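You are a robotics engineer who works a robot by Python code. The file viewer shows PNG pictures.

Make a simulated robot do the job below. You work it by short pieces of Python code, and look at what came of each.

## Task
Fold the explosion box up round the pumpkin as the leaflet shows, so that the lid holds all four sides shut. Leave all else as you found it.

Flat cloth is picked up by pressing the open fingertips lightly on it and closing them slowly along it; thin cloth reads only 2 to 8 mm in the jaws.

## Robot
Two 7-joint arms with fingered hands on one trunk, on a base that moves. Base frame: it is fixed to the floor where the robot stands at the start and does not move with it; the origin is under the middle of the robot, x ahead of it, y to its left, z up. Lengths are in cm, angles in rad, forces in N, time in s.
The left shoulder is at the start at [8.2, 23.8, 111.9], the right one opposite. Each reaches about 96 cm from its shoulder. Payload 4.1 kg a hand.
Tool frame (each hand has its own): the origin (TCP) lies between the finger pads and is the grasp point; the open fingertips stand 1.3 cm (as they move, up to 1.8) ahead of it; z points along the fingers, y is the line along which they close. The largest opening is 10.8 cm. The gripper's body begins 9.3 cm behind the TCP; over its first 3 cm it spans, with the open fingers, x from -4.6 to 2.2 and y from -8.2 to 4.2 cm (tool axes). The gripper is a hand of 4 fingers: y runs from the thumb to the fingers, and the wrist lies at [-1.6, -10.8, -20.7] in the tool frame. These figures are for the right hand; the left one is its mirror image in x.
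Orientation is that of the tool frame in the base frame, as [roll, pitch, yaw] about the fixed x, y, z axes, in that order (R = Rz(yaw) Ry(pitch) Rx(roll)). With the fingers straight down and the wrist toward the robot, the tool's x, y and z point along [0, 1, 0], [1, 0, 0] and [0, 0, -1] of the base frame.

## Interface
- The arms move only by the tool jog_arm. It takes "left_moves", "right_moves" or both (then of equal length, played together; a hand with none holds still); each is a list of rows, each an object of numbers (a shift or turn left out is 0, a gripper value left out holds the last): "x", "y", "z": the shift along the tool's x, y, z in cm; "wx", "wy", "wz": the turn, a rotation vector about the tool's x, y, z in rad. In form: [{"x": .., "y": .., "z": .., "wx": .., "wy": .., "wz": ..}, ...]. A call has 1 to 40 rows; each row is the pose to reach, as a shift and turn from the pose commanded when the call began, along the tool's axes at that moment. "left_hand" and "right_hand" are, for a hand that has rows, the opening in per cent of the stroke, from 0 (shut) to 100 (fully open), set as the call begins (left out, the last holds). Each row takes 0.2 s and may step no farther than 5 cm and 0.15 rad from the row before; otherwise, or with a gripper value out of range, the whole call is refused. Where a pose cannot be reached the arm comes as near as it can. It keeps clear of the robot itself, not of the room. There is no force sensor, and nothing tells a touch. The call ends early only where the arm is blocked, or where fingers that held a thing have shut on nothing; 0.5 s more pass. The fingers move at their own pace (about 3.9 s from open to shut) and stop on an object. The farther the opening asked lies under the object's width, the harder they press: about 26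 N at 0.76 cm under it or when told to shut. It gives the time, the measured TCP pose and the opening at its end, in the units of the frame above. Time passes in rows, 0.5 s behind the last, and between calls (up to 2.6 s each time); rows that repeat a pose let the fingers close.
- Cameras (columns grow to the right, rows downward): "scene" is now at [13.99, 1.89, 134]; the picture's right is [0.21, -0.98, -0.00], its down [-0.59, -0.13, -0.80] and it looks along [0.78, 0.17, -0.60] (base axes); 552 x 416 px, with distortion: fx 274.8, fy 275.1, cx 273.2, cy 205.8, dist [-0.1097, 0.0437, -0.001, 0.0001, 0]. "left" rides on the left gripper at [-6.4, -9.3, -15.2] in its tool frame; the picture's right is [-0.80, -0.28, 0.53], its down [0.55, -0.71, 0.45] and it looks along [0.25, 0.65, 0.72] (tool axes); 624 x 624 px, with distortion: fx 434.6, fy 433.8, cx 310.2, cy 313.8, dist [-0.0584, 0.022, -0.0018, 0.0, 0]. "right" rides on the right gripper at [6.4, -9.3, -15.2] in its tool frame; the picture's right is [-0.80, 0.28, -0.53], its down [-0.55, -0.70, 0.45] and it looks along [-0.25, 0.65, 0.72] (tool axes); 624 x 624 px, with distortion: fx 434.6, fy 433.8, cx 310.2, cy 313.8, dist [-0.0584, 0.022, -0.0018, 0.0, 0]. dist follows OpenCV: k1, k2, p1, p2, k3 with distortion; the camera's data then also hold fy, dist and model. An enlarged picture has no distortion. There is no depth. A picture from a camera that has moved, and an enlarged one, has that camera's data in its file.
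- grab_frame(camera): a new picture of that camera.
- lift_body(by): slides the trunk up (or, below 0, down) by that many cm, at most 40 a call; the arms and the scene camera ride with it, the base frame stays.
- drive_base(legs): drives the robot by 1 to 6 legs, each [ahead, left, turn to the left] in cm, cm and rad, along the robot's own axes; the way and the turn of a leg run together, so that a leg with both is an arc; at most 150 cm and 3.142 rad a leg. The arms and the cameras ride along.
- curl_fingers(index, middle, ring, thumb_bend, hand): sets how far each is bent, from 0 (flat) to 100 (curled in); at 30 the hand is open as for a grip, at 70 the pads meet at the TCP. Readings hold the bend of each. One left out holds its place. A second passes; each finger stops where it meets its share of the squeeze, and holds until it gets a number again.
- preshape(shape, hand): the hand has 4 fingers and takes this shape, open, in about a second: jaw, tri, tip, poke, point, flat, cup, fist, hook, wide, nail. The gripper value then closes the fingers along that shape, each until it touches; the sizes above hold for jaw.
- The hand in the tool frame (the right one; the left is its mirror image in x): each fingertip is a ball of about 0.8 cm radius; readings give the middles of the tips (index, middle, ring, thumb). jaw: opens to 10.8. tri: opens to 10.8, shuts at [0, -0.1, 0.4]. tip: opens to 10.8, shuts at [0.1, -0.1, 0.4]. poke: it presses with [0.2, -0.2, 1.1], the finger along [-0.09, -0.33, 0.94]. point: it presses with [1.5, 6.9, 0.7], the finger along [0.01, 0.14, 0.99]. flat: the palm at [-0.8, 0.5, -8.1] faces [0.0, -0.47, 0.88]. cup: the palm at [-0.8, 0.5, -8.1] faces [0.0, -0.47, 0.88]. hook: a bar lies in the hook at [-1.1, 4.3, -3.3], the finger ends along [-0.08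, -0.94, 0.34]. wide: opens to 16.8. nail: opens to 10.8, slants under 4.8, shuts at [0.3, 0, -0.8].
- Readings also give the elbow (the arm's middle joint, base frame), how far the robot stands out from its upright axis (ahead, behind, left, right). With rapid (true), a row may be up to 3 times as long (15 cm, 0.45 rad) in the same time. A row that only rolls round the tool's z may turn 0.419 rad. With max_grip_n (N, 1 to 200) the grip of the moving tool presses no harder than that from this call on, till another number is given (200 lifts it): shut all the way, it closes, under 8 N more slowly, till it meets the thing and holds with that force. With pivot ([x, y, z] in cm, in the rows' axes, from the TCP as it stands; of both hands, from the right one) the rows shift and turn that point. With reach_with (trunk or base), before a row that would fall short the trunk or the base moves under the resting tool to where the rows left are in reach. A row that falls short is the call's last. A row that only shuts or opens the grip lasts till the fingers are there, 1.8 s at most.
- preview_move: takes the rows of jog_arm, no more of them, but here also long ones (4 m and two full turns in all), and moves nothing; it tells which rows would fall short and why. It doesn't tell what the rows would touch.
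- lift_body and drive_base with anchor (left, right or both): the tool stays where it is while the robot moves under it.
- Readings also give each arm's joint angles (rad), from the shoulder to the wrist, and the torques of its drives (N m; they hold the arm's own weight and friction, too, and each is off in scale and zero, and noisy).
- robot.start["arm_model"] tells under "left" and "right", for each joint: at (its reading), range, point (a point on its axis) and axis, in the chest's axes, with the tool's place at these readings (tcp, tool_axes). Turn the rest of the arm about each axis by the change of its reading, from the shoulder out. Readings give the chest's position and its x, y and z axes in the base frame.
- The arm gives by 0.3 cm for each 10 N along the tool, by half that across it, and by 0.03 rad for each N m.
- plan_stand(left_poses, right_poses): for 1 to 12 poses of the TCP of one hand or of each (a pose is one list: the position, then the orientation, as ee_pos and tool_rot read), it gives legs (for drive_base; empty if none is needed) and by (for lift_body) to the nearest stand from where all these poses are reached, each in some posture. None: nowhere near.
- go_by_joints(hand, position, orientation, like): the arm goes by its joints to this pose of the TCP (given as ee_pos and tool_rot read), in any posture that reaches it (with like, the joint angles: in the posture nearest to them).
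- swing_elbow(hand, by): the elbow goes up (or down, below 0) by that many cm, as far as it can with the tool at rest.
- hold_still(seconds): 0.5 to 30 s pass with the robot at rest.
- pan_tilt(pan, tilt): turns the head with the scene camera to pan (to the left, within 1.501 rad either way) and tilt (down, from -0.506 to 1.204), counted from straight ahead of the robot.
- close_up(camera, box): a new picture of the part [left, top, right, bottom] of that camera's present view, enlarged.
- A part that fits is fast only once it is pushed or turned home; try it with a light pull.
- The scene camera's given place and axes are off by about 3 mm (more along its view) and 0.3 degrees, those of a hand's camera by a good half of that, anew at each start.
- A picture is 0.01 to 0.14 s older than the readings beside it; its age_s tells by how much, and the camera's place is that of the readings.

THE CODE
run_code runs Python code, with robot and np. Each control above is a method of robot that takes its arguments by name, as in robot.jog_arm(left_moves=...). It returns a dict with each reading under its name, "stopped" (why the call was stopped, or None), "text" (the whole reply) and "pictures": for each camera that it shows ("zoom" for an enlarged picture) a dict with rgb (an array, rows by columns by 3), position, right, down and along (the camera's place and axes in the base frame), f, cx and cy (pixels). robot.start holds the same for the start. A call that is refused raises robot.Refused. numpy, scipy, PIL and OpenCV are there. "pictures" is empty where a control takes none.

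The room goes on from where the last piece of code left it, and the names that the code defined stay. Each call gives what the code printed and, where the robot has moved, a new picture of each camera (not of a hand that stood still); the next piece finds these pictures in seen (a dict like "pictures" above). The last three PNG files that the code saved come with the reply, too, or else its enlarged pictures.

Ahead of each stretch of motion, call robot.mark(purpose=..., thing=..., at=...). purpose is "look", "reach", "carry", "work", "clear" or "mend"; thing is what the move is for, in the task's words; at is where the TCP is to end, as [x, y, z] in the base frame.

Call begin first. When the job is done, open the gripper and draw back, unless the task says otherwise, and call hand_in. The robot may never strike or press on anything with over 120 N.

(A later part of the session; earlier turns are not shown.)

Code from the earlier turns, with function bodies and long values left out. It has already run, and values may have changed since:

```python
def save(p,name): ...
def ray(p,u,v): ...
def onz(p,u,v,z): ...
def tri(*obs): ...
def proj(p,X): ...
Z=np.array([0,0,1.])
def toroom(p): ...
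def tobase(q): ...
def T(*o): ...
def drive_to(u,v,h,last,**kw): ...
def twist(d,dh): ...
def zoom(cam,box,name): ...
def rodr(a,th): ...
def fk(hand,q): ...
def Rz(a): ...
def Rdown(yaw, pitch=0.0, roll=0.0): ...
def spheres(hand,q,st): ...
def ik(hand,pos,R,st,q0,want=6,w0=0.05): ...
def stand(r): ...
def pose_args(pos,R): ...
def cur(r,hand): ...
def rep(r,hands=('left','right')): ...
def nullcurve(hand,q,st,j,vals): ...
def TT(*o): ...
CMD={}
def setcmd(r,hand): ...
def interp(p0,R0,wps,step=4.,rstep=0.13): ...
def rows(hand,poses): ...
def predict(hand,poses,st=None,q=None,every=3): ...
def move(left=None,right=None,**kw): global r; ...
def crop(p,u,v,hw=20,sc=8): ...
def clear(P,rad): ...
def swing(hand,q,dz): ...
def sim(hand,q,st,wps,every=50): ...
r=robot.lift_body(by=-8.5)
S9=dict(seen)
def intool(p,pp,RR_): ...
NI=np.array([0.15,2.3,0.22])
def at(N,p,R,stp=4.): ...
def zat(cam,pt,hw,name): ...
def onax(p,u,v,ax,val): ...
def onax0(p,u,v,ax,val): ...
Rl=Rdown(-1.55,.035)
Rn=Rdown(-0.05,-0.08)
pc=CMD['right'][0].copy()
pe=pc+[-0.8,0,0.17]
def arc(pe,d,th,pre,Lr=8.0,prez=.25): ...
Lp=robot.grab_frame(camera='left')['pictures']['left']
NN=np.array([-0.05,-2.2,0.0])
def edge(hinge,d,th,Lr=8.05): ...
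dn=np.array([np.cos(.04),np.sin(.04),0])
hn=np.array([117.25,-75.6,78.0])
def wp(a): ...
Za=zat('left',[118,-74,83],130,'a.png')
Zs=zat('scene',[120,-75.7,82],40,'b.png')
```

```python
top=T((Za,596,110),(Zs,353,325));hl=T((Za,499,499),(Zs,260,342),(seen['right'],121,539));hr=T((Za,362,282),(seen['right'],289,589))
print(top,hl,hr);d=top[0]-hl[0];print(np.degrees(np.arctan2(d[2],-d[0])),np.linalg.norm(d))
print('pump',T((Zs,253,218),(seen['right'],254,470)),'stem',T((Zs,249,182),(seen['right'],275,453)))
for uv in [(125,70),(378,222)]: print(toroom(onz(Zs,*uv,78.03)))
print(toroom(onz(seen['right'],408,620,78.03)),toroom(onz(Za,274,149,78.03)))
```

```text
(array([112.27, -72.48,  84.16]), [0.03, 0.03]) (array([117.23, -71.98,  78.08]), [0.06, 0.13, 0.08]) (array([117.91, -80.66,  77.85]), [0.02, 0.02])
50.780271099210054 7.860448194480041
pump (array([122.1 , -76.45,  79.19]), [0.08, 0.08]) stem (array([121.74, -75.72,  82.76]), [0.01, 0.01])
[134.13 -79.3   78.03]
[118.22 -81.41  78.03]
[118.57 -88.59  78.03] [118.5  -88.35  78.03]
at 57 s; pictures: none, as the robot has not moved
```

```python
b=intool(S9['left'],np.array([107.65,-76.17,85.95]),Rdown(-0.1))
print('PIP',onax0(b,441,186,0,1.0),'DIP',onax0(b,509,218,0,.8))
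st=stand(r);qR=r['right_joint angles'];qL=r['left_joint angles']
for c in ([118.5,-70],[118.5,-67]):
    cu,cv=c;print(c)
    sim('left',qL,st,[([cu,cv+8.2,79],Rdown(-1.57))])
    q=sim('right',qR,st,[([cu-8,cv,88],Rdown(0)),([cu-9,cv,82],Rdown(0)),([cu+2,cv,84],Rdown(0)),([cu+10.5,cv,78.2],Rdown(0,.08)),([cu-2,cv,84],Rdown(0)),([cu,cv-5,90],Rdown(0.5))])
    for yaw in (1.0,1.3,1.57):
        q2=sim('right',q,st,[([cu,cv-10.5,78.3],Rdown(yaw,-.08))]);q3=swing('right',q2,-10);P,rad,_,_,el=spheres('right',q3,st);print('   swung',el,q3,clear(P,rad).min(axis=1))
```

```text
PIP [ 1.    5.21 -3.93] DIP [ 0.8   4.   -1.53]
[118.5, -70]
1 [118.5 -61.8  79. ] err 0.01 el [122.85 -19.4  112.44] q [ 1.04  0.3  -1.66  1.47  0.65 -0.57  0.65] cl [ 7.16 36.45  8.65  6.41]
3 [110.5 -70.   88. ] err 0.01 el [ 70.77 -61.66  93.84] q [ 0.02  0.25 -0.15  2.18  0.35 -1.49 -0.07] cl [ 6.11  3.84 26.2   8.84]
1 [109.5 -70.   82. ] err 0.01 el [ 68.17 -59.8   93.49] q [-0.06  0.24 -0.17  2.07  0.33 -1.32 -0.14] cl [ 5.73  4.94 27.2   8.49]
2 [120.5 -70.   84. ] err 0.01 el [ 78.8  -61.66  94.62] q [ 0.2   0.18 -0.2   1.83  0.3  -1.34 -0.08] cl [ 4.59  3.92 16.21  9.62]
2 [129.  -70.   78.2] err 0.01 el [ 87.37 -61.96  97.51] q [ 0.42  0.13 -0.24  1.37  0.28 -1.17 -0.08] cl [3.46 7.19 6.91 5.81]
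3 [116.5 -70.   84. ] err 0.01 el [ 75.18 -61.21  93.94] q [ 0.11  0.2  -0.19  1.94  0.31 -1.36 -0.09] cl [ 4.89  4.29 20.2   8.94]
3 [118.5 -75.   90. ] err 0.0 el [ 78.99 -71.98  99.15] q [ 0.32  0.45 -0.12  1.85  0.87 -1.5  -0.49] cl [15.65 -5.42 17.1  14.15]
3 [118.5 -80.5  78.3] err 0.0 el [ 83.45 -75.2  102.85] q [ 0.47  0.51 -0.16  1.21  1.26 -1.45 -1.34] cl [18.51 -2.66 16.03  5.48]
   swung [ 88.   -68.71 100.6 ] [ 0.51  0.26  0.25  1.17  0.88 -1.69 -1.49] [10.59  3.26 16.03  5.48  3.68]
6 [118.5 -80.5  78.3] err 0.0 el [ 87.8  -76.   105.73] q [ 0.61  0.51 -0.25  1.    1.34 -1.59 -1.63] cl [17.65 -0.31 14.6   5.48]
   swung [ 91.13 -70.86 103.78] [ 0.62  0.31  0.17  0.96  0.92 -1.79 -1.75] [11.91  3.77 13.9   5.48  1.95]
8 [118.5 -80.5  78.3] err 0.0 el [ 92.4  -75.58 108.71] q [ 0.74  0.49 -0.35  0.78  1.35 -1.7  -1.91] cl [16.02  2.36 10.71  5.48]
   swung [ 94.36 -72.31 107.42] [ 0.75  0.35  0.01  0.73  0.98 -1.83 -1.99] [12.57  4.52 10.22  5.48  1.74]
[118.5, -67]
2 [118.5 -58.8  79. ] err 0.01 el [123.53 -16.39 112.15] q [ 1.01  0.37 -1.66  1.56  0.6  -0.58  0.67] cl [ 6.5  38.04  7.97  6.41]
3 [110.5 -67.   88. ] err 0.01 el [ 70.74 -59.66  93.36] q [-0.    0.21 -0.21  2.21  0.28 -1.51 -0.05] cl [ 3.12  5.84 26.2   8.36]
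1 [109.5 -67.   82. ] err 0.01 el [ 67.89 -57.96  93.16] q [-0.08  0.2  -0.23  2.1   0.26 -1.33 -0.11] cl [ 2.74  7.26 27.2   8.16]
2 [120.5 -67.   84. ] err 0.01 el [ 78.65 -59.81  94.14] q [ 0.18  0.14 -0.24  1.86  0.24 -1.35 -0.05] cl [ 1.99  5.75 16.21  9.14]
2 [129.  -67.   78.2] err 0.01 el [ 87.09 -60.27  96.93] q [ 0.4   0.09 -0.27  1.41  0.23 -1.19 -0.04] cl [1.69 8.31 6.91 5.8 ]
3 [116.5 -67.   84. ] err 0.01 el [ 75.02 -59.33  93.5 ] q [ 0.09  0.16 -0.24  1.97  0.24 -1.37 -0.06] cl [ 2.17  6.17 20.2   8.5 ]
3 [118.5 -72.   90. ] err 0.0 el [ 78.95 -70.44  98.23] q [ 0.3   0.41 -0.15  1.91  0.82 -1.52 -0.44] cl [13.07 -4.48 17.1  13.23]
3 [118.5 -77.5  78.3] err 0.0 el [ 82.3  -74.09 101.55] q [ 0.43  0.49 -0.18  1.32  1.23 -1.44 -1.26] cl [18.07 -3.36 16.03  5.48]
   swung [ 86.96 -66.78  99.12] [ 0.46  0.22  0.22  1.27  0.87 -1.7  -1.42] [ 9.11  3.69 16.03  5.48  6.68]
6 [118.5 -77.5  78.3] err 0.0 el [ 86.28 -75.15 104.12] q [ 0.55  0.5  -0.25  1.14  1.32 -1.58 -1.54] cl [17.4  -0.89 14.88  5.48]
   swung [ 90.2  -68.56 101.77] [ 0.57  0.25  0.18  1.09  0.89 -1.82 -1.68] [ 9.78  4.44 14.27  5.48  4.95]
8 [118.5 -77.5  78.3] err 0.0 el [ 90.26 -75.16 106.59] q [ 0.67  0.48 -0.35  0.96  1.35 -1.7  -1.8 ] cl [16.16  1.55 11.43  5.48]
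   swung [ 93.12 -69.85 104.56] [ 0.67  0.28  0.09  0.9   0.9  -1.89 -1.92] [10.41  5.2  10.67  5.48  4.74]
at 57 s; pictures: none, as the robot has not moved
```

```python
for c in ([118.7,-74.5],[119.2,-75.5]):
    cu,cv=c;print(c)
    sim('left',qL,st,[([cu,cv+8.2,79],Rdown(-1.57)),([cu,cv+10.5,78.3],Rdown(-1.57,-.08)),([cu,cv,85],Rdown(-1.57)),([cu,cv-3,85],Rdown(-1.57))])
    q=sim('right',qR,st,[([cu-8,cv,88],Rdown(-.15)),([cu-9,cv,82],Rdown(-.15)),([cu+2,cv,84],Rdown(-.15)),([cu+10.5,cv,78.2],Rdown(0,.08)),([cu-2,cv,84],Rdown(0)),([cu,cv-5,90],Rdown(-0.5))])
    for yaw in (-1.0,-1.3,-1.57):
        q2=sim('right',q,st,[([cu,cv-10.5,78.3],Rdown(yaw,.08)),([cu,cv-6,85.3],Rdown(yaw,.08))])
```

```text
[118.7, -74.5]
0 [118.7 -66.3  79. ] err 0.01 el [121.35 -24.05 113.16] q [ 1.09  0.18 -1.68  1.31  0.76 -0.53  0.6 ] cl [ 8.66 34.59 10.15  6.41]
0 [118.7 -64.   78.3] err 0.0 el [121.46 -19.84 110.59] q [ 0.99  0.26 -1.63  1.39  0.59 -0.49  0.64] cl [ 7.26 36.13 10.04  5.47]
3 [118.7 -74.5  85. ] err 0.01 el [119.2  -31.75 118.26] q [ 1.27  0.02 -1.67  1.12  1.06 -0.53  0.48] cl [ 9.02 32.05 12.3  12.41]
0 [118.7 -77.5  85. ] err 0.01 el [116.28 -35.06 118.56] q [ 1.3  -0.09 -1.67  0.94  1.22 -0.51  0.33] cl [ 9.32 31.56 12.69 12.41]
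3 [110.7 -74.5  88. ] err 0.01 el [ 71.67 -62.25  94.  ] q [ 0.04  0.25 -0.08  2.12  0.31 -1.48 -0.01] cl [ 8.75  2.92 26.21  9.  ]
1 [109.7 -74.5  82. ] err 0.01 el [ 69.26 -60.34  93.55] q [-0.03  0.23 -0.09  2.01  0.29 -1.31 -0.07] cl [ 8.05  3.77 27.22  8.55]
2 [120.7 -74.5  84. ] err 0.01 el [ 79.62 -62.28  94.97] q [ 0.23  0.19 -0.13  1.77  0.24 -1.32 -0.01] cl [ 6.24  3.44 16.22  9.97]
2 [129.2 -74.5  78.2] err 0.01 el [ 88.13 -64.45  98.71] q [ 0.47  0.19 -0.2   1.3   0.36 -1.15 -0.14] cl [6.14 5.86 6.71 5.81]
3 [116.7 -74.5  84. ] err 0.01 el [ 75.67 -63.98  94.81] q [ 0.15  0.26 -0.12  1.88  0.4  -1.34 -0.14] cl [ 8.81  1.52 20.    9.81]
3 [118.7 -79.5  90. ] err 0.0 el [ 81.43 -62.25  95.42] q [ 0.27  0.16 -0.04  1.86  0.05 -1.49  0.23] cl [ 6.96  3.98 18.45 10.42]
3 [118.7 -85.   78.3] err 0.0 el [ 84.33 -60.1   95.78] q [ 0.32  0.08  0.05  1.41 -0.26 -1.26  0.65] cl [ 4.    7.15 15.27  5.9 ]
2 [118.7 -80.5  85.3] err 0.01 el [ 85.07 -57.68  95.58] q [ 0.32  0.02  0.02  1.64 -0.31 -1.49  0.62] cl [ 1.73  9.62 15.27 10.58]
6 [118.7 -85.   78.3] err 0.0 el [ 86.67 -58.54  96.38] q [ 0.37  0.02  0.09  1.32 -0.44 -1.34  0.93] cl [ 1.68  9.47 12.29  5.9 ]
2 [118.7 -80.5  85.3] err 0.01 el [ 87.42 -55.76  96.3 ] q [ 0.37 -0.05  0.06  1.55 -0.5  -1.55  0.87] cl [-0.87 11.53 12.29 11.3 ]
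8 [118.7 -85.   78.3] err 0.0 el [ 89.03 -57.77  97.34] q [ 0.43 -0.02  0.14  1.23 -0.57 -1.42  1.18] cl [ 0.25 10.65  9.91  5.9 ]
2 [118.7 -80.5  85.3] err 0.01 el [ 89.66 -54.77  97.29] q [ 0.42 -0.1   0.1   1.46 -0.63 -1.62  1.1 ] cl [-2.64 11.5   9.91 12.29]
[119.2, -75.5]
0 [119.2 -67.3  79. ] err 0.01 el [120.99 -25.17 113.54] q [ 1.11  0.16 -1.68  1.26  0.81 -0.51  0.57] cl [ 9.35 34.66 10.51  6.41]
0 [119.2 -65.   78.3] err 0.0 el [121.28 -20.94 110.94] q [ 1.01  0.24 -1.63  1.35  0.63 -0.47  0.62] cl [ 7.93 36.1  10.22  5.47]
3 [119.2 -75.5  85. ] err 0.01 el [118.36 -32.95 118.61] q [ 1.29 -0.02 -1.68  1.05  1.13 -0.51  0.42] cl [ 9.55 32.35 12.18 12.41]
0 [119.2 -78.5  85. ] err 0.01 el [114.86 -36.4  118.68] q [ 1.32 -0.14 -1.66  0.84  1.33 -0.51  0.22] cl [ 9.62 31.94 12.19 12.41]
3 [111.2 -75.5  88. ] err 0.01 el [ 72.17 -62.97  94.23] q [ 0.06  0.27 -0.07  2.09  0.33 -1.47 -0.02] cl [ 9.54  2.13 25.71  9.23]
1 [110.2 -75.5  82. ] err 0.01 el [ 69.84 -61.07  93.7 ] q [-0.01  0.24 -0.08  1.99  0.31 -1.3  -0.08] cl [ 8.75  3.11 26.72  8.7 ]
2 [121.2 -75.5  84. ] err 0.01 el [ 80.13 -62.95  95.29] q [ 0.25  0.2  -0.12  1.75  0.26 -1.31 -0.02] cl [ 7.    2.9  15.72 10.29]
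2 [129.7 -75.5  78.2] err 0.01 el [ 88.77 -65.    99.26] q [ 0.49  0.2  -0.19  1.26  0.38 -1.13 -0.16] cl [6.67 5.88 6.21 5.81]
3 [117.2 -75.5  84. ] err 0.01 el [ 76.21 -64.63  95.1 ] q [ 0.17  0.27 -0.11  1.85  0.42 -1.34 -0.15] cl [ 9.57  0.87 19.5  10.1 ]
3 [119.2 -80.5  90. ] err 0.0 el [ 81.87 -62.97  95.76] q [ 0.29  0.18 -0.03  1.83  0.06 -1.47  0.23] cl [ 7.62  3.48 17.95 10.76]
3 [119.2 -86.   78.3] err 0.0 el [ 84.9  -60.89  96.18] q [ 0.35  0.1   0.06  1.37 -0.24 -1.25  0.65] cl [ 4.55  6.76 14.77  5.9 ]
2 [119.2 -81.5  85.3] err 0.01 el [ 85.54 -58.49  95.9 ] q [ 0.34  0.03  0.03  1.61 -0.3  -1.48  0.62] cl [ 2.19  9.12 14.77 10.9 ]
6 [119.2 -86.   78.3] err 0.0 el [ 87.22 -59.37  96.79] q [ 0.39  0.04  0.1   1.29 -0.43 -1.32  0.93] cl [ 2.32  9.04 11.79  5.9 ]
2 [119.2 -81.5  85.3] err 0.01 el [ 87.88 -56.61  96.61] q [ 0.39 -0.03  0.07  1.52 -0.49 -1.54  0.87] cl [-0.37 11.14 11.79 11.61]
8 [119.2 -86.   78.3] err 0.0 el [ 89.56 -58.65  97.78] q [ 0.45  0.    0.14  1.19 -0.55 -1.41  1.19] cl [ 1.03 10.22  9.41  5.9 ]
2 [119.2 -81.5  85.3] err 0.01 el [ 90.11 -55.65  97.62] q [ 0.44 -0.08  0.11  1.43 -0.61 -1.61  1.11] cl [-2.   11.49  9.41 12.62]
at 57 s; pictures: none, as the robot has not moved
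```

```python
robot.mark(purpose='work',thing='explosion box, drawn clear of the wall',at=list(tobase([118,-67,78.5])))
Rf=Rdown(0.15,0.16)
wl=[([121.0,-67.6,78.8],Rl),([117.8,-67.0,78.8],Rl,.8),([117.9,-67.0,78.4],Rl)]
wr=[([126,-76,86],Rdown(0.05,.05)),at(NI,[131.6,-76,81.5],Rf,2)]
predict('right',interp(*CMD['right'],wr),every=50)
move(left=wl,right=wr)
Zb=zat('right',[130,-74,78],90,'b.png');Zs=zat('scene',[120,-75.7,80],50,'a.png')
```

```text
4 [129.41 -76.48  82.08] err 0.01 el [ 90.28 -67.93 101.48] q [ 0.56  0.27 -0.22  1.29  0.52 -1.3  -0.26] cl [9.13 4.82 5.43 9.81]
left cmd [117.9 -67.   78.4] err [ 0.58 -0.41  1.03] [-0.026, -0.004, 0.002]
right cmd [129.41 -76.48  82.08] err [-0.24  0.2  -0.04] [-0.002, 0.0, 0.001]
stopped None t 59.0 stand [ 74.37 -27.08  -0.41 130.94]
left [118.48 -67.41  79.43] y [ 0.02 -1.   -0.01] z [ 0.    0.01 -1.  ] w 4.21 tri [55.0, 56.0, 95.0, 54.0] 
  elbow [120.86 -24.85 113.08] q [ 1.1   0.16 -1.66  1.3   0.75 -0.57  0.63] clear [ 8.53 33.41 10.59  7.27 36.19]
  tips [[-0.9, 2.82, 0.39], [0.89, 2.73, 0.45], [2.75, -0.86, -5.99], [0.15, -2.79, 0.36]] 
  tips room [[117.64, -70.25, 79.01], [119.43, -70.12, 78.96], [121.19, -66.54, 85.44], [118.56, -64.62, 79.09]] 
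  tq [10.02, 0.76, 2.85, 3.56, 0.86, -1.57, -0.37]
right [129.17 -76.28  82.04] y [ 0.98  0.15 -0.16] z [-0.16 -0.03 -0.99] w 3.21 nail [66.0, 93.0, 95.0, 29.0] 
  elbow [ 89.87 -67.99 101.24] q [ 0.55  0.27 -0.23  1.32  0.52 -1.31 -0.26] clear [ 9.36  4.56  5.76 10.27 20.48]
  tips [[0.15, 2.32, -0.79], [-0.96, -0.45, -4.97], [-2.78, -0.81, -5.97], [0.03, -2.35, -0.9]] 
  tips room [[131.54, -75.77, 82.45], [129.66, -77.17, 87.02], [129.74, -78.99, 88.07], [127.02, -76.58, 83.3]] 
  tq [22.68, 4.29, 1.92, 9.74, -0.64, 1.06, 0.12]
at 59 s; pictures: scene, right, left, b.png, a.png
```

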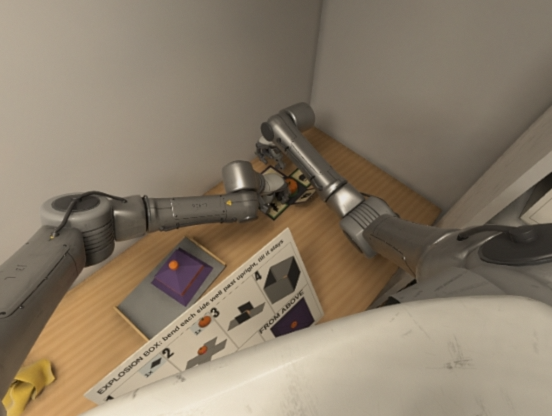

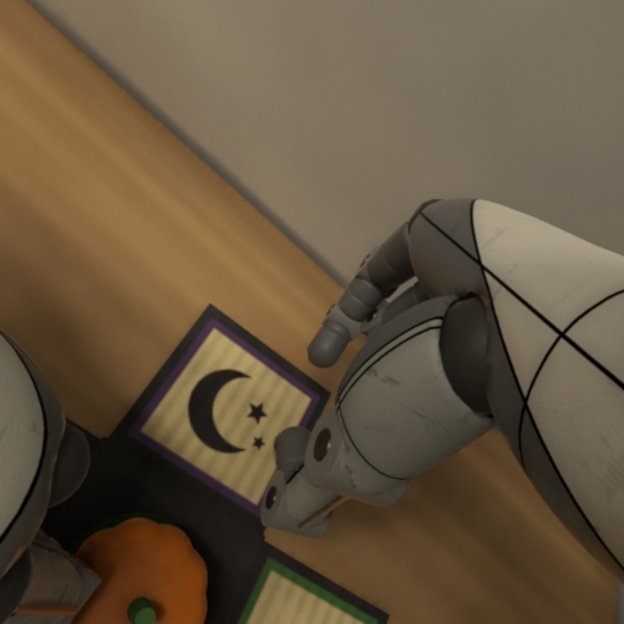

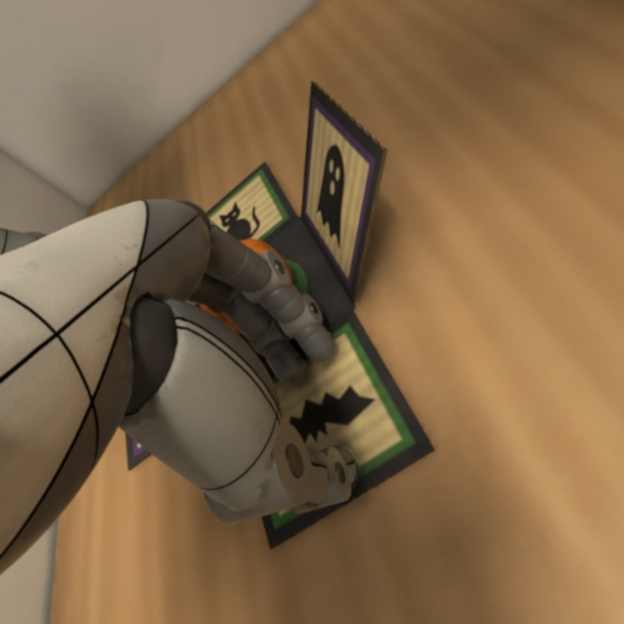

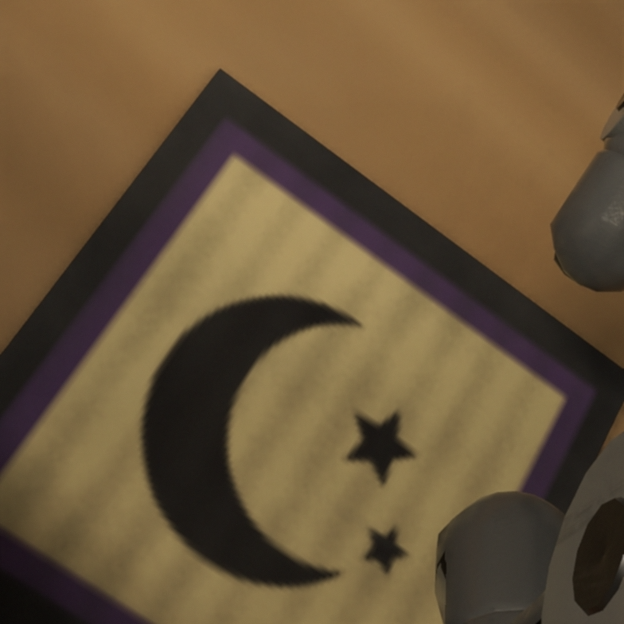

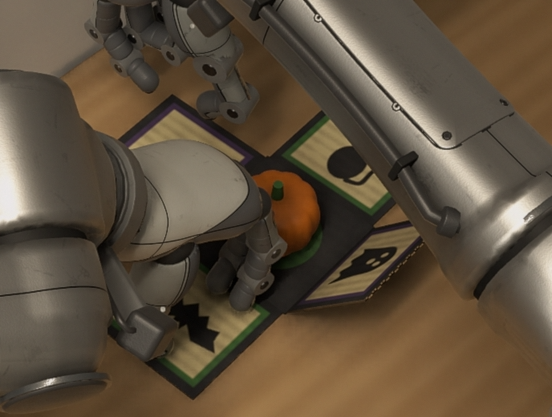

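```python
ZC=78.03
for uv in [(220,68),(629,374)]: print(toroom(onz(Zb,*uv,ZC)))
for uv in [(106,438),(263,539),(388,616),(30,5),(335,285)]: print('r',toroom(onz(seen['right'],*uv,ZC)))
for uv in [(435,450),(271,549),(355,310),(265,162),(128,471)]: print('l',toroom(onz(seen['left'],*uv,ZC)))
print(T((Zb,220,68),(seen['left'],128,471)),T((Zb,629,374),(Zs,173,94)),'stem',T((Zs,278,184),(seen['right'],147,615)))
```

```text
[131.98 -70.59  78.03]
[132.6  -78.7   78.03]
r [123.95 -71.16  78.03]
r [124.49 -79.56  78.03]
r [125.02 -87.55  78.03]
r [138.43 -52.54  78.03]
r [138.5  -75.45  78.03]
l [115.03 -63.86  78.03]
l [123.16 -63.22  78.03]
l [115.57 -71.65  78.03]
l [117.02 -88.15  78.03]
l [131.92 -70.61  78.03]
(array([131.95, -70.6 ,  78.03]), [0.03, 0.03]) (array([132.28, -78.53,  78.54]), [0.05, 0.05]) stem (array([120.13, -75.54,  82.77]), [0.01, 0.01])
at 59 s; pictures: none, as the robot has not moved
```

```python
robot.mark(purpose='work',thing='far side of the box',at=list(tobase([125.5,-76.5,85.5])))
move(left=[([118.4,-67.0,78.4],Rl)],right=[at(NI,[133.1,-75.8,79],Rf,1.5),at(NI,[133.1,-75.8,77.75],Rf,.5),at(NI,[131.8,-75.9,77.75],Rf,.33)])
Zb=zat('right',[132,-75,78.5],60,'b.png');Zs=zat('scene',[133,-75.7,79],22,'a.png')
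for uv in [(106,438)]: pass
```

```text
left cmd [118.4 -67.   78.4] err [ 0.1  -0.33  1.12] [-0.03, 0.006, -0.006]
right cmd [129.61 -76.38  78.33] err [0.22 0.35 0.35] [-0.002, -0.011, 0.002]
stopped None t 61.3 stand [ 74.37 -26.92  -0.41 130.99]
left [118.5  -67.33  79.52] y [ 0.01 -1.   -0.01] z [-0.01  0.01 -1.  ] w 4.05 tri [55.0, 55.0, 95.0, 54.0] 
  elbow [121.02 -24.55 113.32] q [ 1.11  0.16 -1.66  1.29  0.78 -0.55  0.61] clear [ 8.78 33.78 10.51  7.3  36.3 ]
  tips [[-1.02, 2.8, 0.41], [0.96, 2.89, 0.43], [2.75, -0.86, -5.99], [0.15, -2.79, 0.36]] 
  tips room [[117.52, -70.14, 79.1], [119.5, -70.2, 79.07], [121.28, -66.46, 85.5], [118.6, -64.54, 79.17]] 
  tq [13.02, 5.35, 3.66, -0.41, -0.16, -2.46, -0.42]
right [129.83 -76.03  78.68] y [ 0.98  0.15 -0.15] z [-0.15 -0.03 -0.99] w 3.48 nail [60.0, 93.0, 95.0, 30.0] 
  elbow [ 90.22 -67.3  100.98] q [ 0.55  0.26 -0.24  1.22  0.52 -1.2  -0.29] clear [ 8.45  5.22  5.33  6.82 20.81]
  tips [[0.0, 2.9, -0.64], [-0.96, -0.45, -4.97], [-2.78, -0.81, -5.97], [0.03, -2.35, -0.9]] 
  tips room [[132.76, -75.58, 78.88], [130.27, -76.91, 83.67], [130.34, -78.74, 84.72], [127.66, -76.33, 79.92]] 
  tq [14.95, 5.64, 1.79, 4.39, -0.78, -1.95, 0.06]
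at 61 s; pictures: scene, right, b.png, a.png
```

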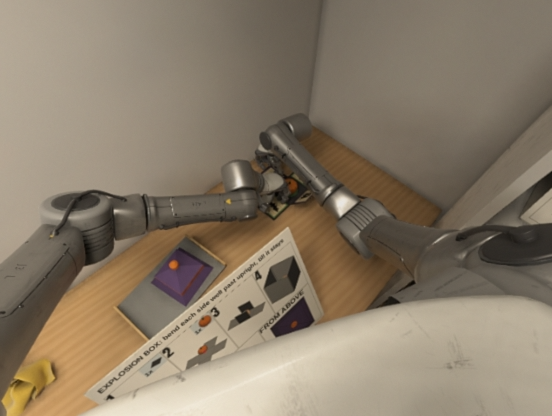

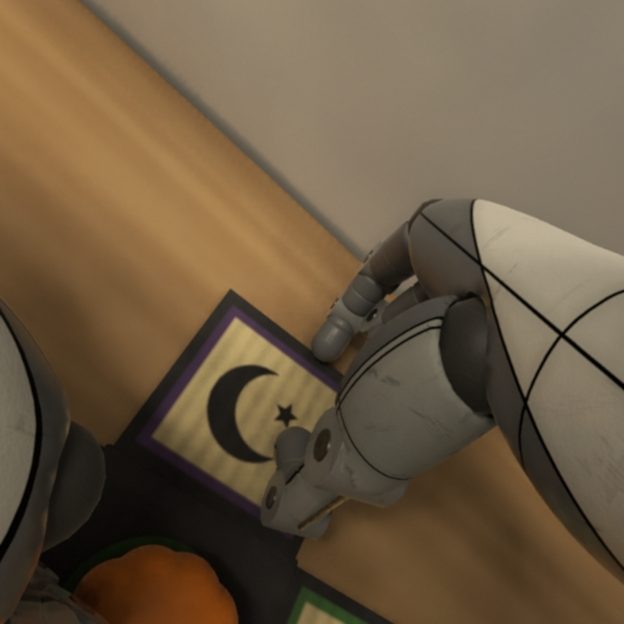

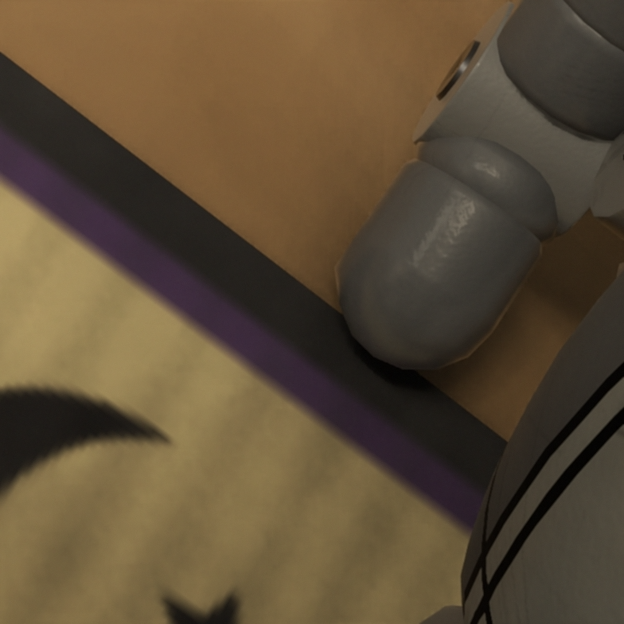

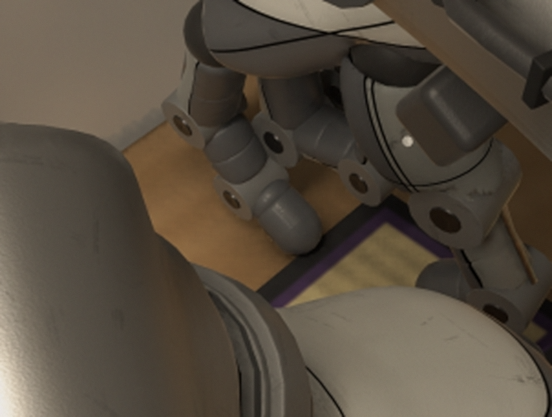

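```python
print([toroom(onz(Zb,*uv,ZC)) for uv in [(0,53),(340,312),(508,441)]])
print(toroom(onz(Zb,412,293,78.9)),T((Zb,412,293),(Zs,298,231)))
print(toroom(onz(seen['right'],231,289,ZC)))
```

```text
[array([132.16, -71.46,  78.03]), array([132.47, -75.33,  78.03]), array([132.63, -77.36,  78.03])]
[132.58 -75.55  78.9 ] (array([132.52, -75.55,  78.88]), [0.06, 0.06])
[132.09 -70.64  78.03]
at 61 s; pictures: none, as the robot has not moved
```

```python
df=-np.array([np.cos(.075),np.sin(.075),0])
pc=CMD['right'][0].copy();pe=pc-df*0.8+[0,0,0.3]
move(right=[(pc+df*.2+[0,0,.12],Rf),(pc+df*.25+[0,0,.2],Rf)]+[(arc(pe,df,np.radians(a),p_),Rf) for a,p_ in ((0.5,1.05),(3,1.0),(6,.95),(10,.85),(16,.7))])
Zb=zat('right',[132,-75,80.5],60,'b.png');Zs=zat('scene',[131,-75.7,80],22,'a.png')
```

```text
right cmd [129.43 -76.4   80.77] err [-0.21  0.24 -0.16] [-0.003, -0.001, 0.002]
stopped None t 63.9 stand [ 74.32 -27.01  -0.41 130.92]
right [129.22 -76.16  80.61] y [ 0.98  0.15 -0.16] z [-0.16 -0.03 -0.99] w 3.05 nail [66.0, 93.0, 95.0, 28.0] 
  elbow [ 89.69 -67.64 101.03] q [ 0.55  0.27 -0.24  1.28  0.52 -1.27 -0.27] clear [ 9.11  4.71  5.76  8.84 20.6 ]
  tips [[0.05, 2.28, -0.71], [-0.92, -0.38, -5.13], [-2.78, -0.81, -5.97], [0.03, -2.35, -0.9]] 
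  tips room [[131.55, -75.75, 80.95], [129.8, -76.99, 85.74], [129.79, -78.87, 86.64], [127.07, -76.45, 81.87]] 
  tq [23.38, 5.19, 2.3, 9.86, -0.58, 1.03, 0.16]
at 64 s; pictures: scene, right, b.png, a.png
```

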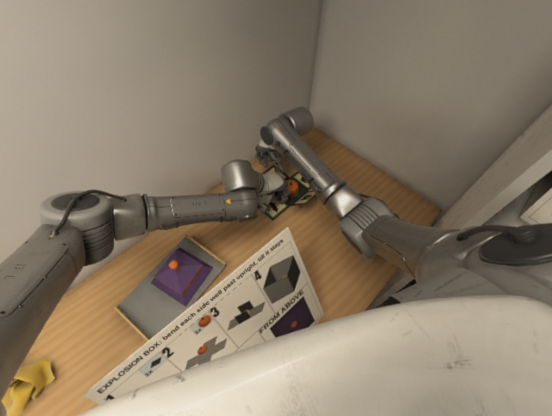

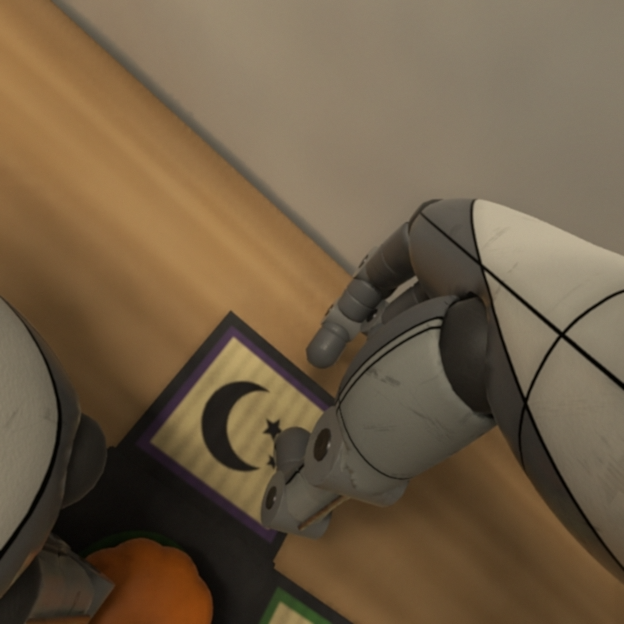

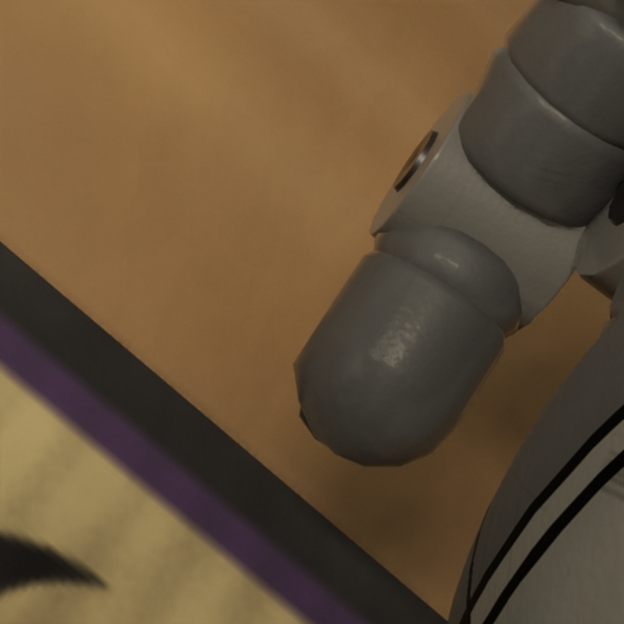

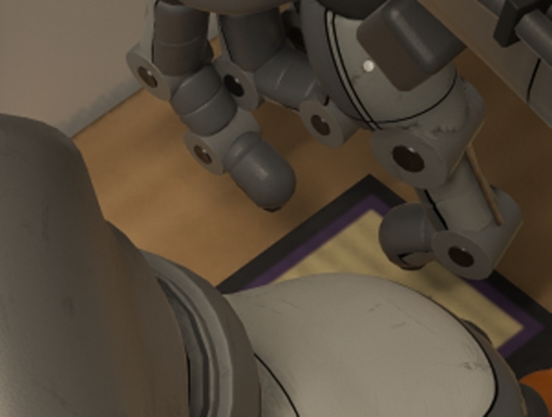

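```python
for uv in [(231,311),(114,447),(275,569)]: print('r',toroom(onz(seen['right'],*uv,ZC)))
print([toroom(onz(Zb,*uv,ZC)) for uv in [(0,241),(450,621)]],toroom(onz(Zs,371,174,ZC)))
r=robot.grab_frame(camera='left') and r
Lp=robot.grab_frame(camera='left')['pictures']['left'];save(Lp,'a.png')
```

```text
r [131.76 -71.53  78.03]
r [123.76 -71.53  78.03]
r [123.67 -80.08  78.03]
[array([131.8 , -72.67,  78.03]), array([131.88, -78.57,  78.03])] [131.79 -79.72  78.03]
at 64 s; pictures: a.png
```

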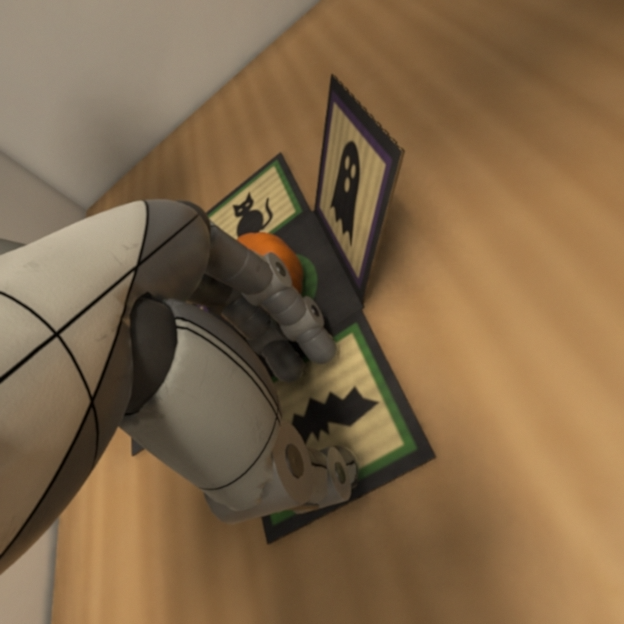

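```python
robot.mark(purpose='mend',thing='far side of the box',at=list(tobase([124.5,-75.7,85.3])))
df=np.array([-1.,0,0])
pc=at(NI,[131.15,-75.1,77.83],Rf)[0];pe=pc-df*0.9+[0,0,0.2]
w=[at(NI,[132.65,-75.1,78.9],Rf,1.5),at(NI,[132.65,-75.1,77.83],Rf,.55),(pc,Rf,.38)]
w+=[(arc(pe,df,np.radians(a),.6)+df*s_,Rf) for a,s_ in ((0,.4),(2,.45),(5,.5),(10,.56),(17,.63),(25,.7),(34,.77),(43,.83),(52,.88),(60,.9))]
move(right=w)
Zb=zat('right',[127,-74,83],130,'b.png');Zs=zat('scene',[126,-75.7,82],30,'a.png')
```

```text
right cmd [124.66 -75.58  85.33] err [-0.29  0.   -0.04] [-0.003, -0.003, 0.002]
stopped None t 67.9 stand [ 74.29 -27.02  -0.41 131.01]
right [124.38 -75.58  85.29] y [ 0.98  0.15 -0.16] z [-0.15 -0.03 -0.99] w 3.19 nail [66.0, 93.0, 95.0, 28.0] 
  elbow [ 85.54 -67.9   99.08] q [ 0.44  0.29 -0.18  1.58  0.5  -1.46 -0.22] clear [10.32  2.28 10.57 13.59 21.39]
  tips [[0.1, 2.28, -0.81], [-0.92, -0.38, -5.13], [-2.78, -0.81, -5.97], [0.03, -2.35, -0.9]] 
  tips room [[126.71, -75.12, 85.73], [124.94, -76.41, 90.42], [124.93, -78.29, 91.32], [122.22, -75.88, 86.55]] 
  tq [20.33, 4.34, 2.32, 9.98, -0.44, 0.92, 0.14]
at 68 s; pictures: scene, right, b.png, a.png
```

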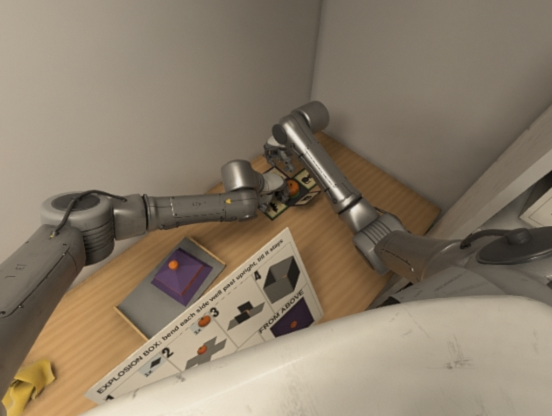

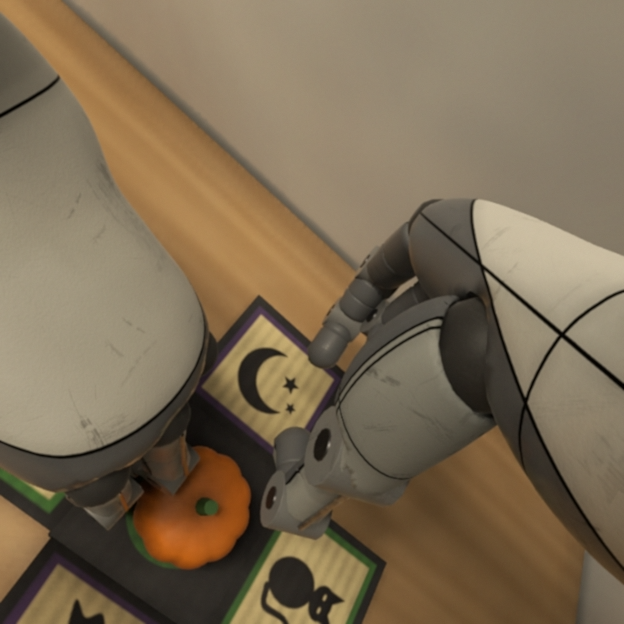

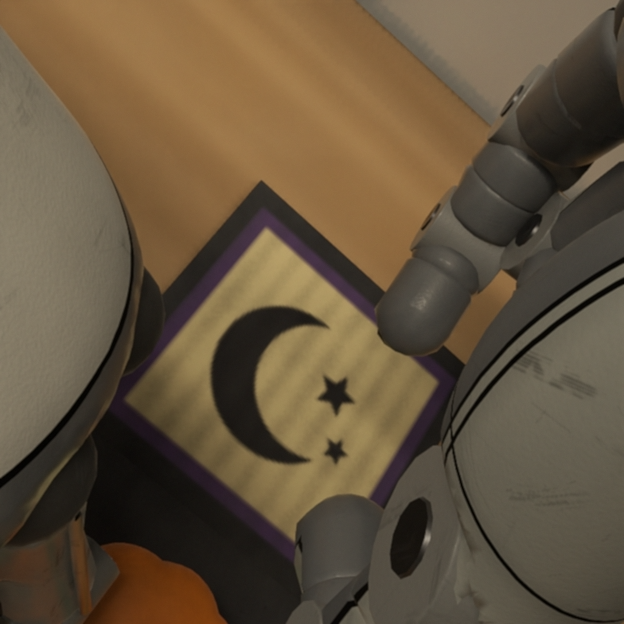

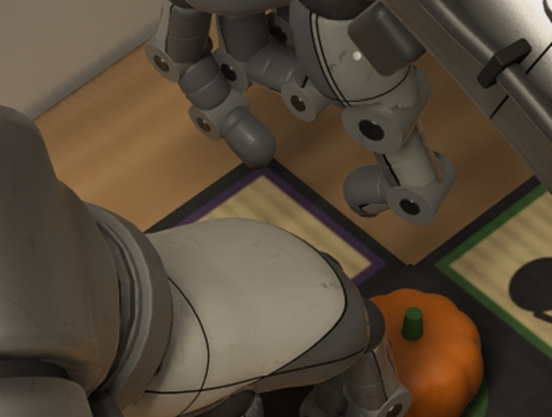

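```python
print([toroom(onz(Zb,*uv,ZC)) for uv in [(262,180),(463,363)]],toroom(onz(Zs,411,264,ZC)))
for uv in [(387,564),(49,538)]: print('r',toroom(onz(seen['right'],*uv,ZC)))
Lp=robot.grab_frame(camera='left')['pictures']['left'];save(Lp,'a.png')
Zc=zat('right',[126.7,-75.1,85.5],25,'b.png');Zd=zat('scene',[126.7,-75.1,85.5],10,'c.png')
```

```text
[array([131.68, -71.71,  78.03]), array([131.55, -79.37,  78.03])] [123.47 -79.97  78.03]
r [123.21 -88.07  78.03]
r [115.   -71.45  78.03]
at 68 s; pictures: a.png, b.png, c.png
```

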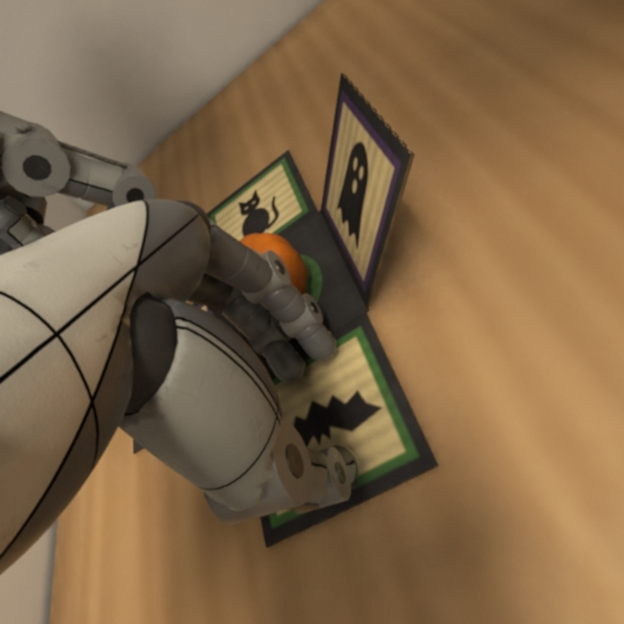

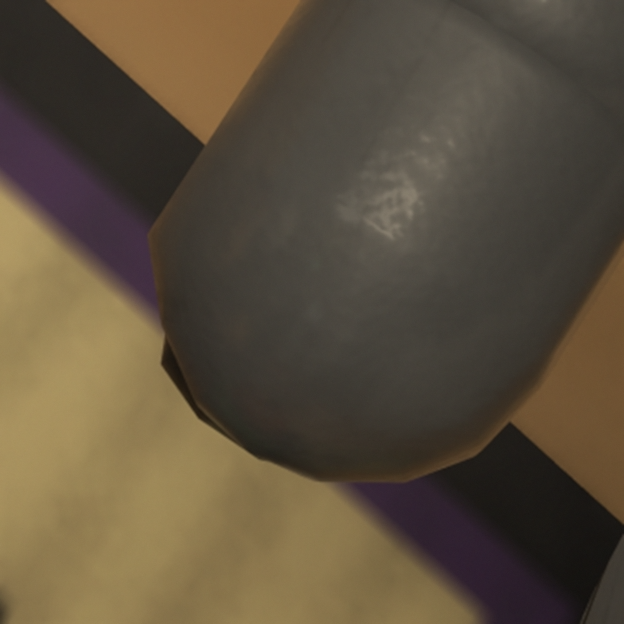

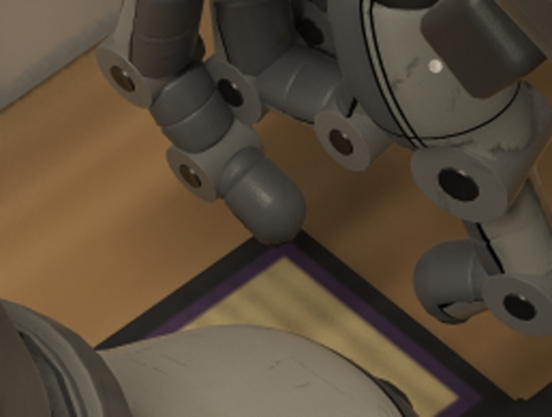

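```python
Rf=Rdown(0.08,0.3)
w=[at(NI,[132.8,-74.9,80],Rf,3),at(NI,[132.8,-74.9,78.6],Rf,1.5),at(NI,[132.8,-74.9,77.85],Rf,.4),at(NI,[130.8,-74.9,77.82],Rf,.33)]
move(right=w)
Zb=zat('right',[131.5,-74.5,78.5],60,'b.png');Zs=zat('scene',[132.5,-75,79],16,'a.png')
```

```text
right cmd [128.69 -75.22  78.71] err [0.33 0.18 0.33] [-0.003, -0.016, 0.001]
stopped None t 70.9 stand [ 74.41 -27.    -0.41 131.03]
right [129.02 -75.04  79.04] y [ 0.96  0.08 -0.28] z [-0.28 -0.03 -0.96] w 3.49 nail [60.0, 93.0, 95.0, 30.0] 
  elbow [ 91.7  -66.51 101.75] q [ 0.59  0.23 -0.27  1.18  0.43 -1.32 -0.17] clear [ 7.19  6.47  4.81  7.32 22.99]
  tips [[0.08, 2.92, -0.68], [-0.98, -0.45, -5.15], [-2.78, -0.81, -5.97], [0.03, -2.35, -0.9]] 
  tips room [[131.99, -74.72, 78.87], [130.11, -75.91, 84.11], [130.14, -77.71, 85.01], [127.02, -75.16, 80.56]] 
  tq [13.07, 4.56, 1.65, 5.17, -0.41, -2.38, 0.08]
at 71 s; pictures: scene, right, b.png, a.png
```

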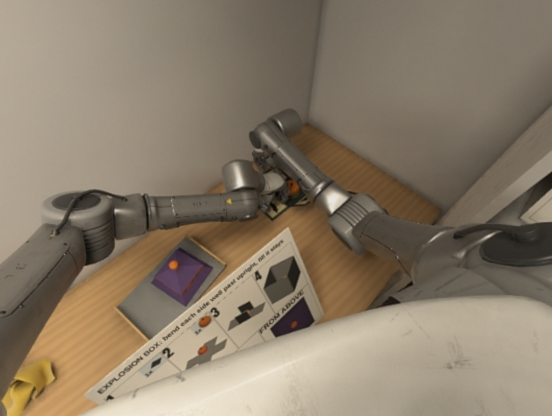

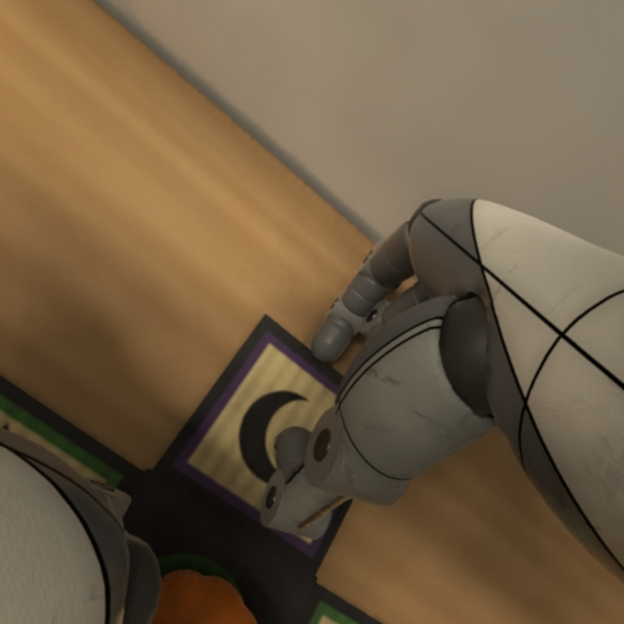

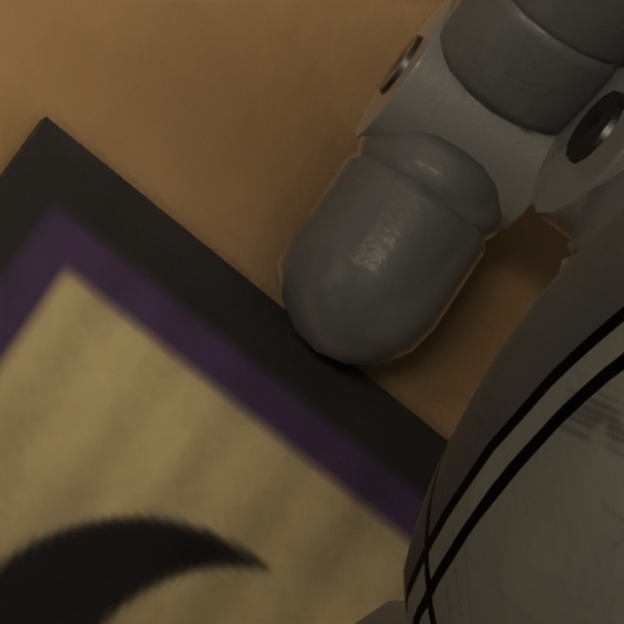

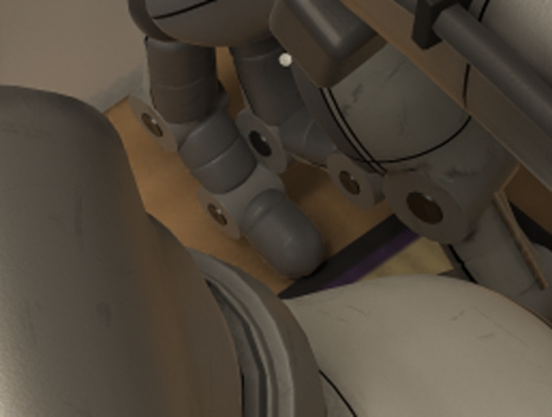

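```python
print([toroom(onz(Zb,*uv,ZC)) for uv in [(46,116),(285,309),(448,441)]])
print(toroom(onz(Zb,356,288,78.88)),T((Zb,356,288),(Zs,300,252)))
def force(hand,dtq):
    t,Rt,P,A=fk(hand,r[hand+'_joint angles']);J=np.cross(A,t-P)/100;W=np.array([.4,.4,.6,.6,2,2,2])
    return Rz(stand(r)[2])@np.linalg.lstsq(J*W[:,None],np.array(dtq)*W,rcond=None)[0]
print(force('right',np.array(r['right_joint torques'])-[23.2,4.8,2.1,9.8,-.6,1.0,.15]))
```

```text
[array([131.6 , -71.6 ,  78.03]), array([131.55, -74.4 ,  78.03]), array([131.52, -76.41,  78.03])]
[131.77 -74.6   78.88] (array([131.77, -74.73,  78.67]), [0.11, 0.11])
[-13.68   1.98  -4.26]
at 71 s; pictures: none, as the robot has not moved
```

```python
robot.mark(purpose='work',thing='far side of the box',at=list(tobase([124.5,-75.3,85.5])))
pc=CMD['right'][0].copy();pe=pc-df*1.15+[0,0,0.2]
move(right=[(arc(pe,df,np.radians(a),.7)+df*s_,Rf) for a,s_ in ((0.5,.47),(3,.48),(6,.5),(10,.52),(16,.55))])
Zs=zat('scene',[131,-75,80],22,'a.png')
print(force('right',np.array(r['right_joint torques'])-[23.2,4.8,2.1,9.8,-.6,1.0,.15]))
```

```text
right cmd [128.3  -75.22  81.05] err [0.26 0.08 0.41] [-0.003, -0.016, -0.003]
stopped None t 72.4 stand [ 74.42 -27.03  -0.41 131.03]
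right [128.56 -75.14  81.46] y [ 0.96  0.07 -0.28] z [-0.28 -0.03 -0.96] w 3.15 nail [70.0, 93.0, 95.0, 30.0] 
  elbow [ 91.55 -66.79 101.66] q [ 0.59  0.24 -0.25  1.26  0.43 -1.4  -0.15] clear [ 7.73  6.04  5.21  9.75 22.9 ]
  tips [[0.15, 2.02, -0.91], [-0.94, -0.44, -5.12], [-2.78, -0.81, -5.97], [0.03, -2.35, -0.9]] 
  tips room [[130.74, -74.82, 81.77], [129.64, -75.98, 86.5], [129.67, -77.82, 87.43], [126.56, -75.26, 82.98]] 
  tq [12.03, 4.31, 0.82, 3.94, 0.38, -3.97, 0.06]
[-20.41   5.63  -3.07]
at 73 s; pictures: scene, right, a.png
```

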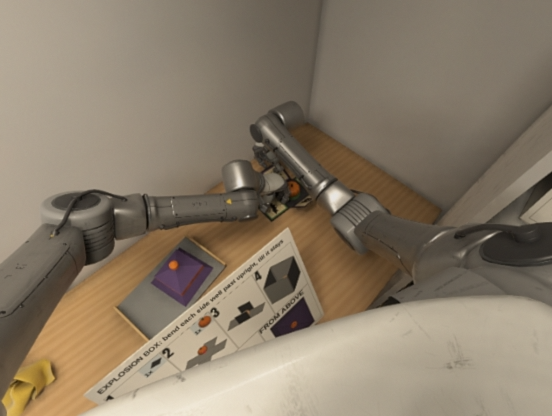

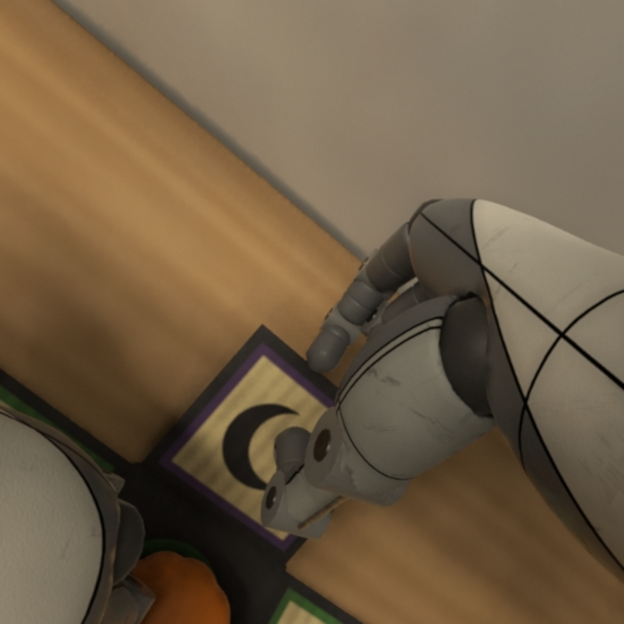

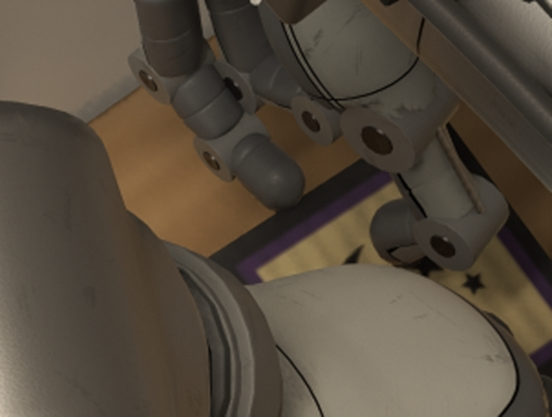

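```python
print([toroom(onz(seen['right'],*uv,ZC)) for uv in [(287,570),(140,463)]])
NNI=np.array([0.15,2.25,0.05]);hf=np.array([123.15,-74.8,78.0]);df=np.array([-np.cos(.04),np.sin(.04),0])
def wp(a,pitch):
    th=np.radians(a);return at(NNI,edge(hf,df,th,7.9-.35)+[.24,-.1,0],Rdown(0.03,pitch))
w=[wp(a,p_) for a,p_ in ((27,.27),(35,.21),(43,.14),(51,.06),(58,-.02),(64,-.09),(70,-.15))]
predict('right',interp(*CMD['right'],w),every=50)
move(right=w)
Zs=zat('scene',[125,-75,82],28,'a.png');Zb=zat('right',[126,-74,84],110,'b.png')
```

```text
[array([122.63, -79.86,  78.03]), array([123.19, -71.36,  78.03])]
6 [123.74 -75.22  84.81] err 0.0 el [ 79.37 -64.63  95.81] q [ 0.24  0.25 -0.12  1.73  0.45 -1.15 -0.2 ] cl [ 8.91  1.09 14.36 10.81]
right cmd [123.74 -75.22  84.81] err [-0.14  0.24  0.39] [-0.006, -0.011, 0.004]
stopped None t 74.5 stand [ 74.07 -26.95  -0.41 131.05]
right [123.6  -74.98  85.2 ] y [0.99 0.03 0.16] z [ 0.16 -0.   -0.99] w 3.21 nail [66.0, 93.0, 95.0, 29.0] 
  elbow [ 78.73 -64.55  95.79] q [ 0.24  0.26 -0.13  1.75  0.45 -1.15 -0.2 ] clear [ 8.9   0.99 14.83 10.79 22.93]
  tips [[0.07, 2.44, -0.78], [-0.94, -0.44, -5.12], [-2.78, -0.81, -5.97], [0.03, -2.35, -0.9]] 
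  tips room [[125.88, -74.82, 86.36], [122.38, -75.93, 90.19], [121.94, -77.78, 90.98], [121.14, -75.03, 85.71]] 
  tq [11.1, 5.28, 2.06, 5.79, -1.24, -0.34, 0.14]
at 75 s; pictures: scene, right, a.png, b.png
```

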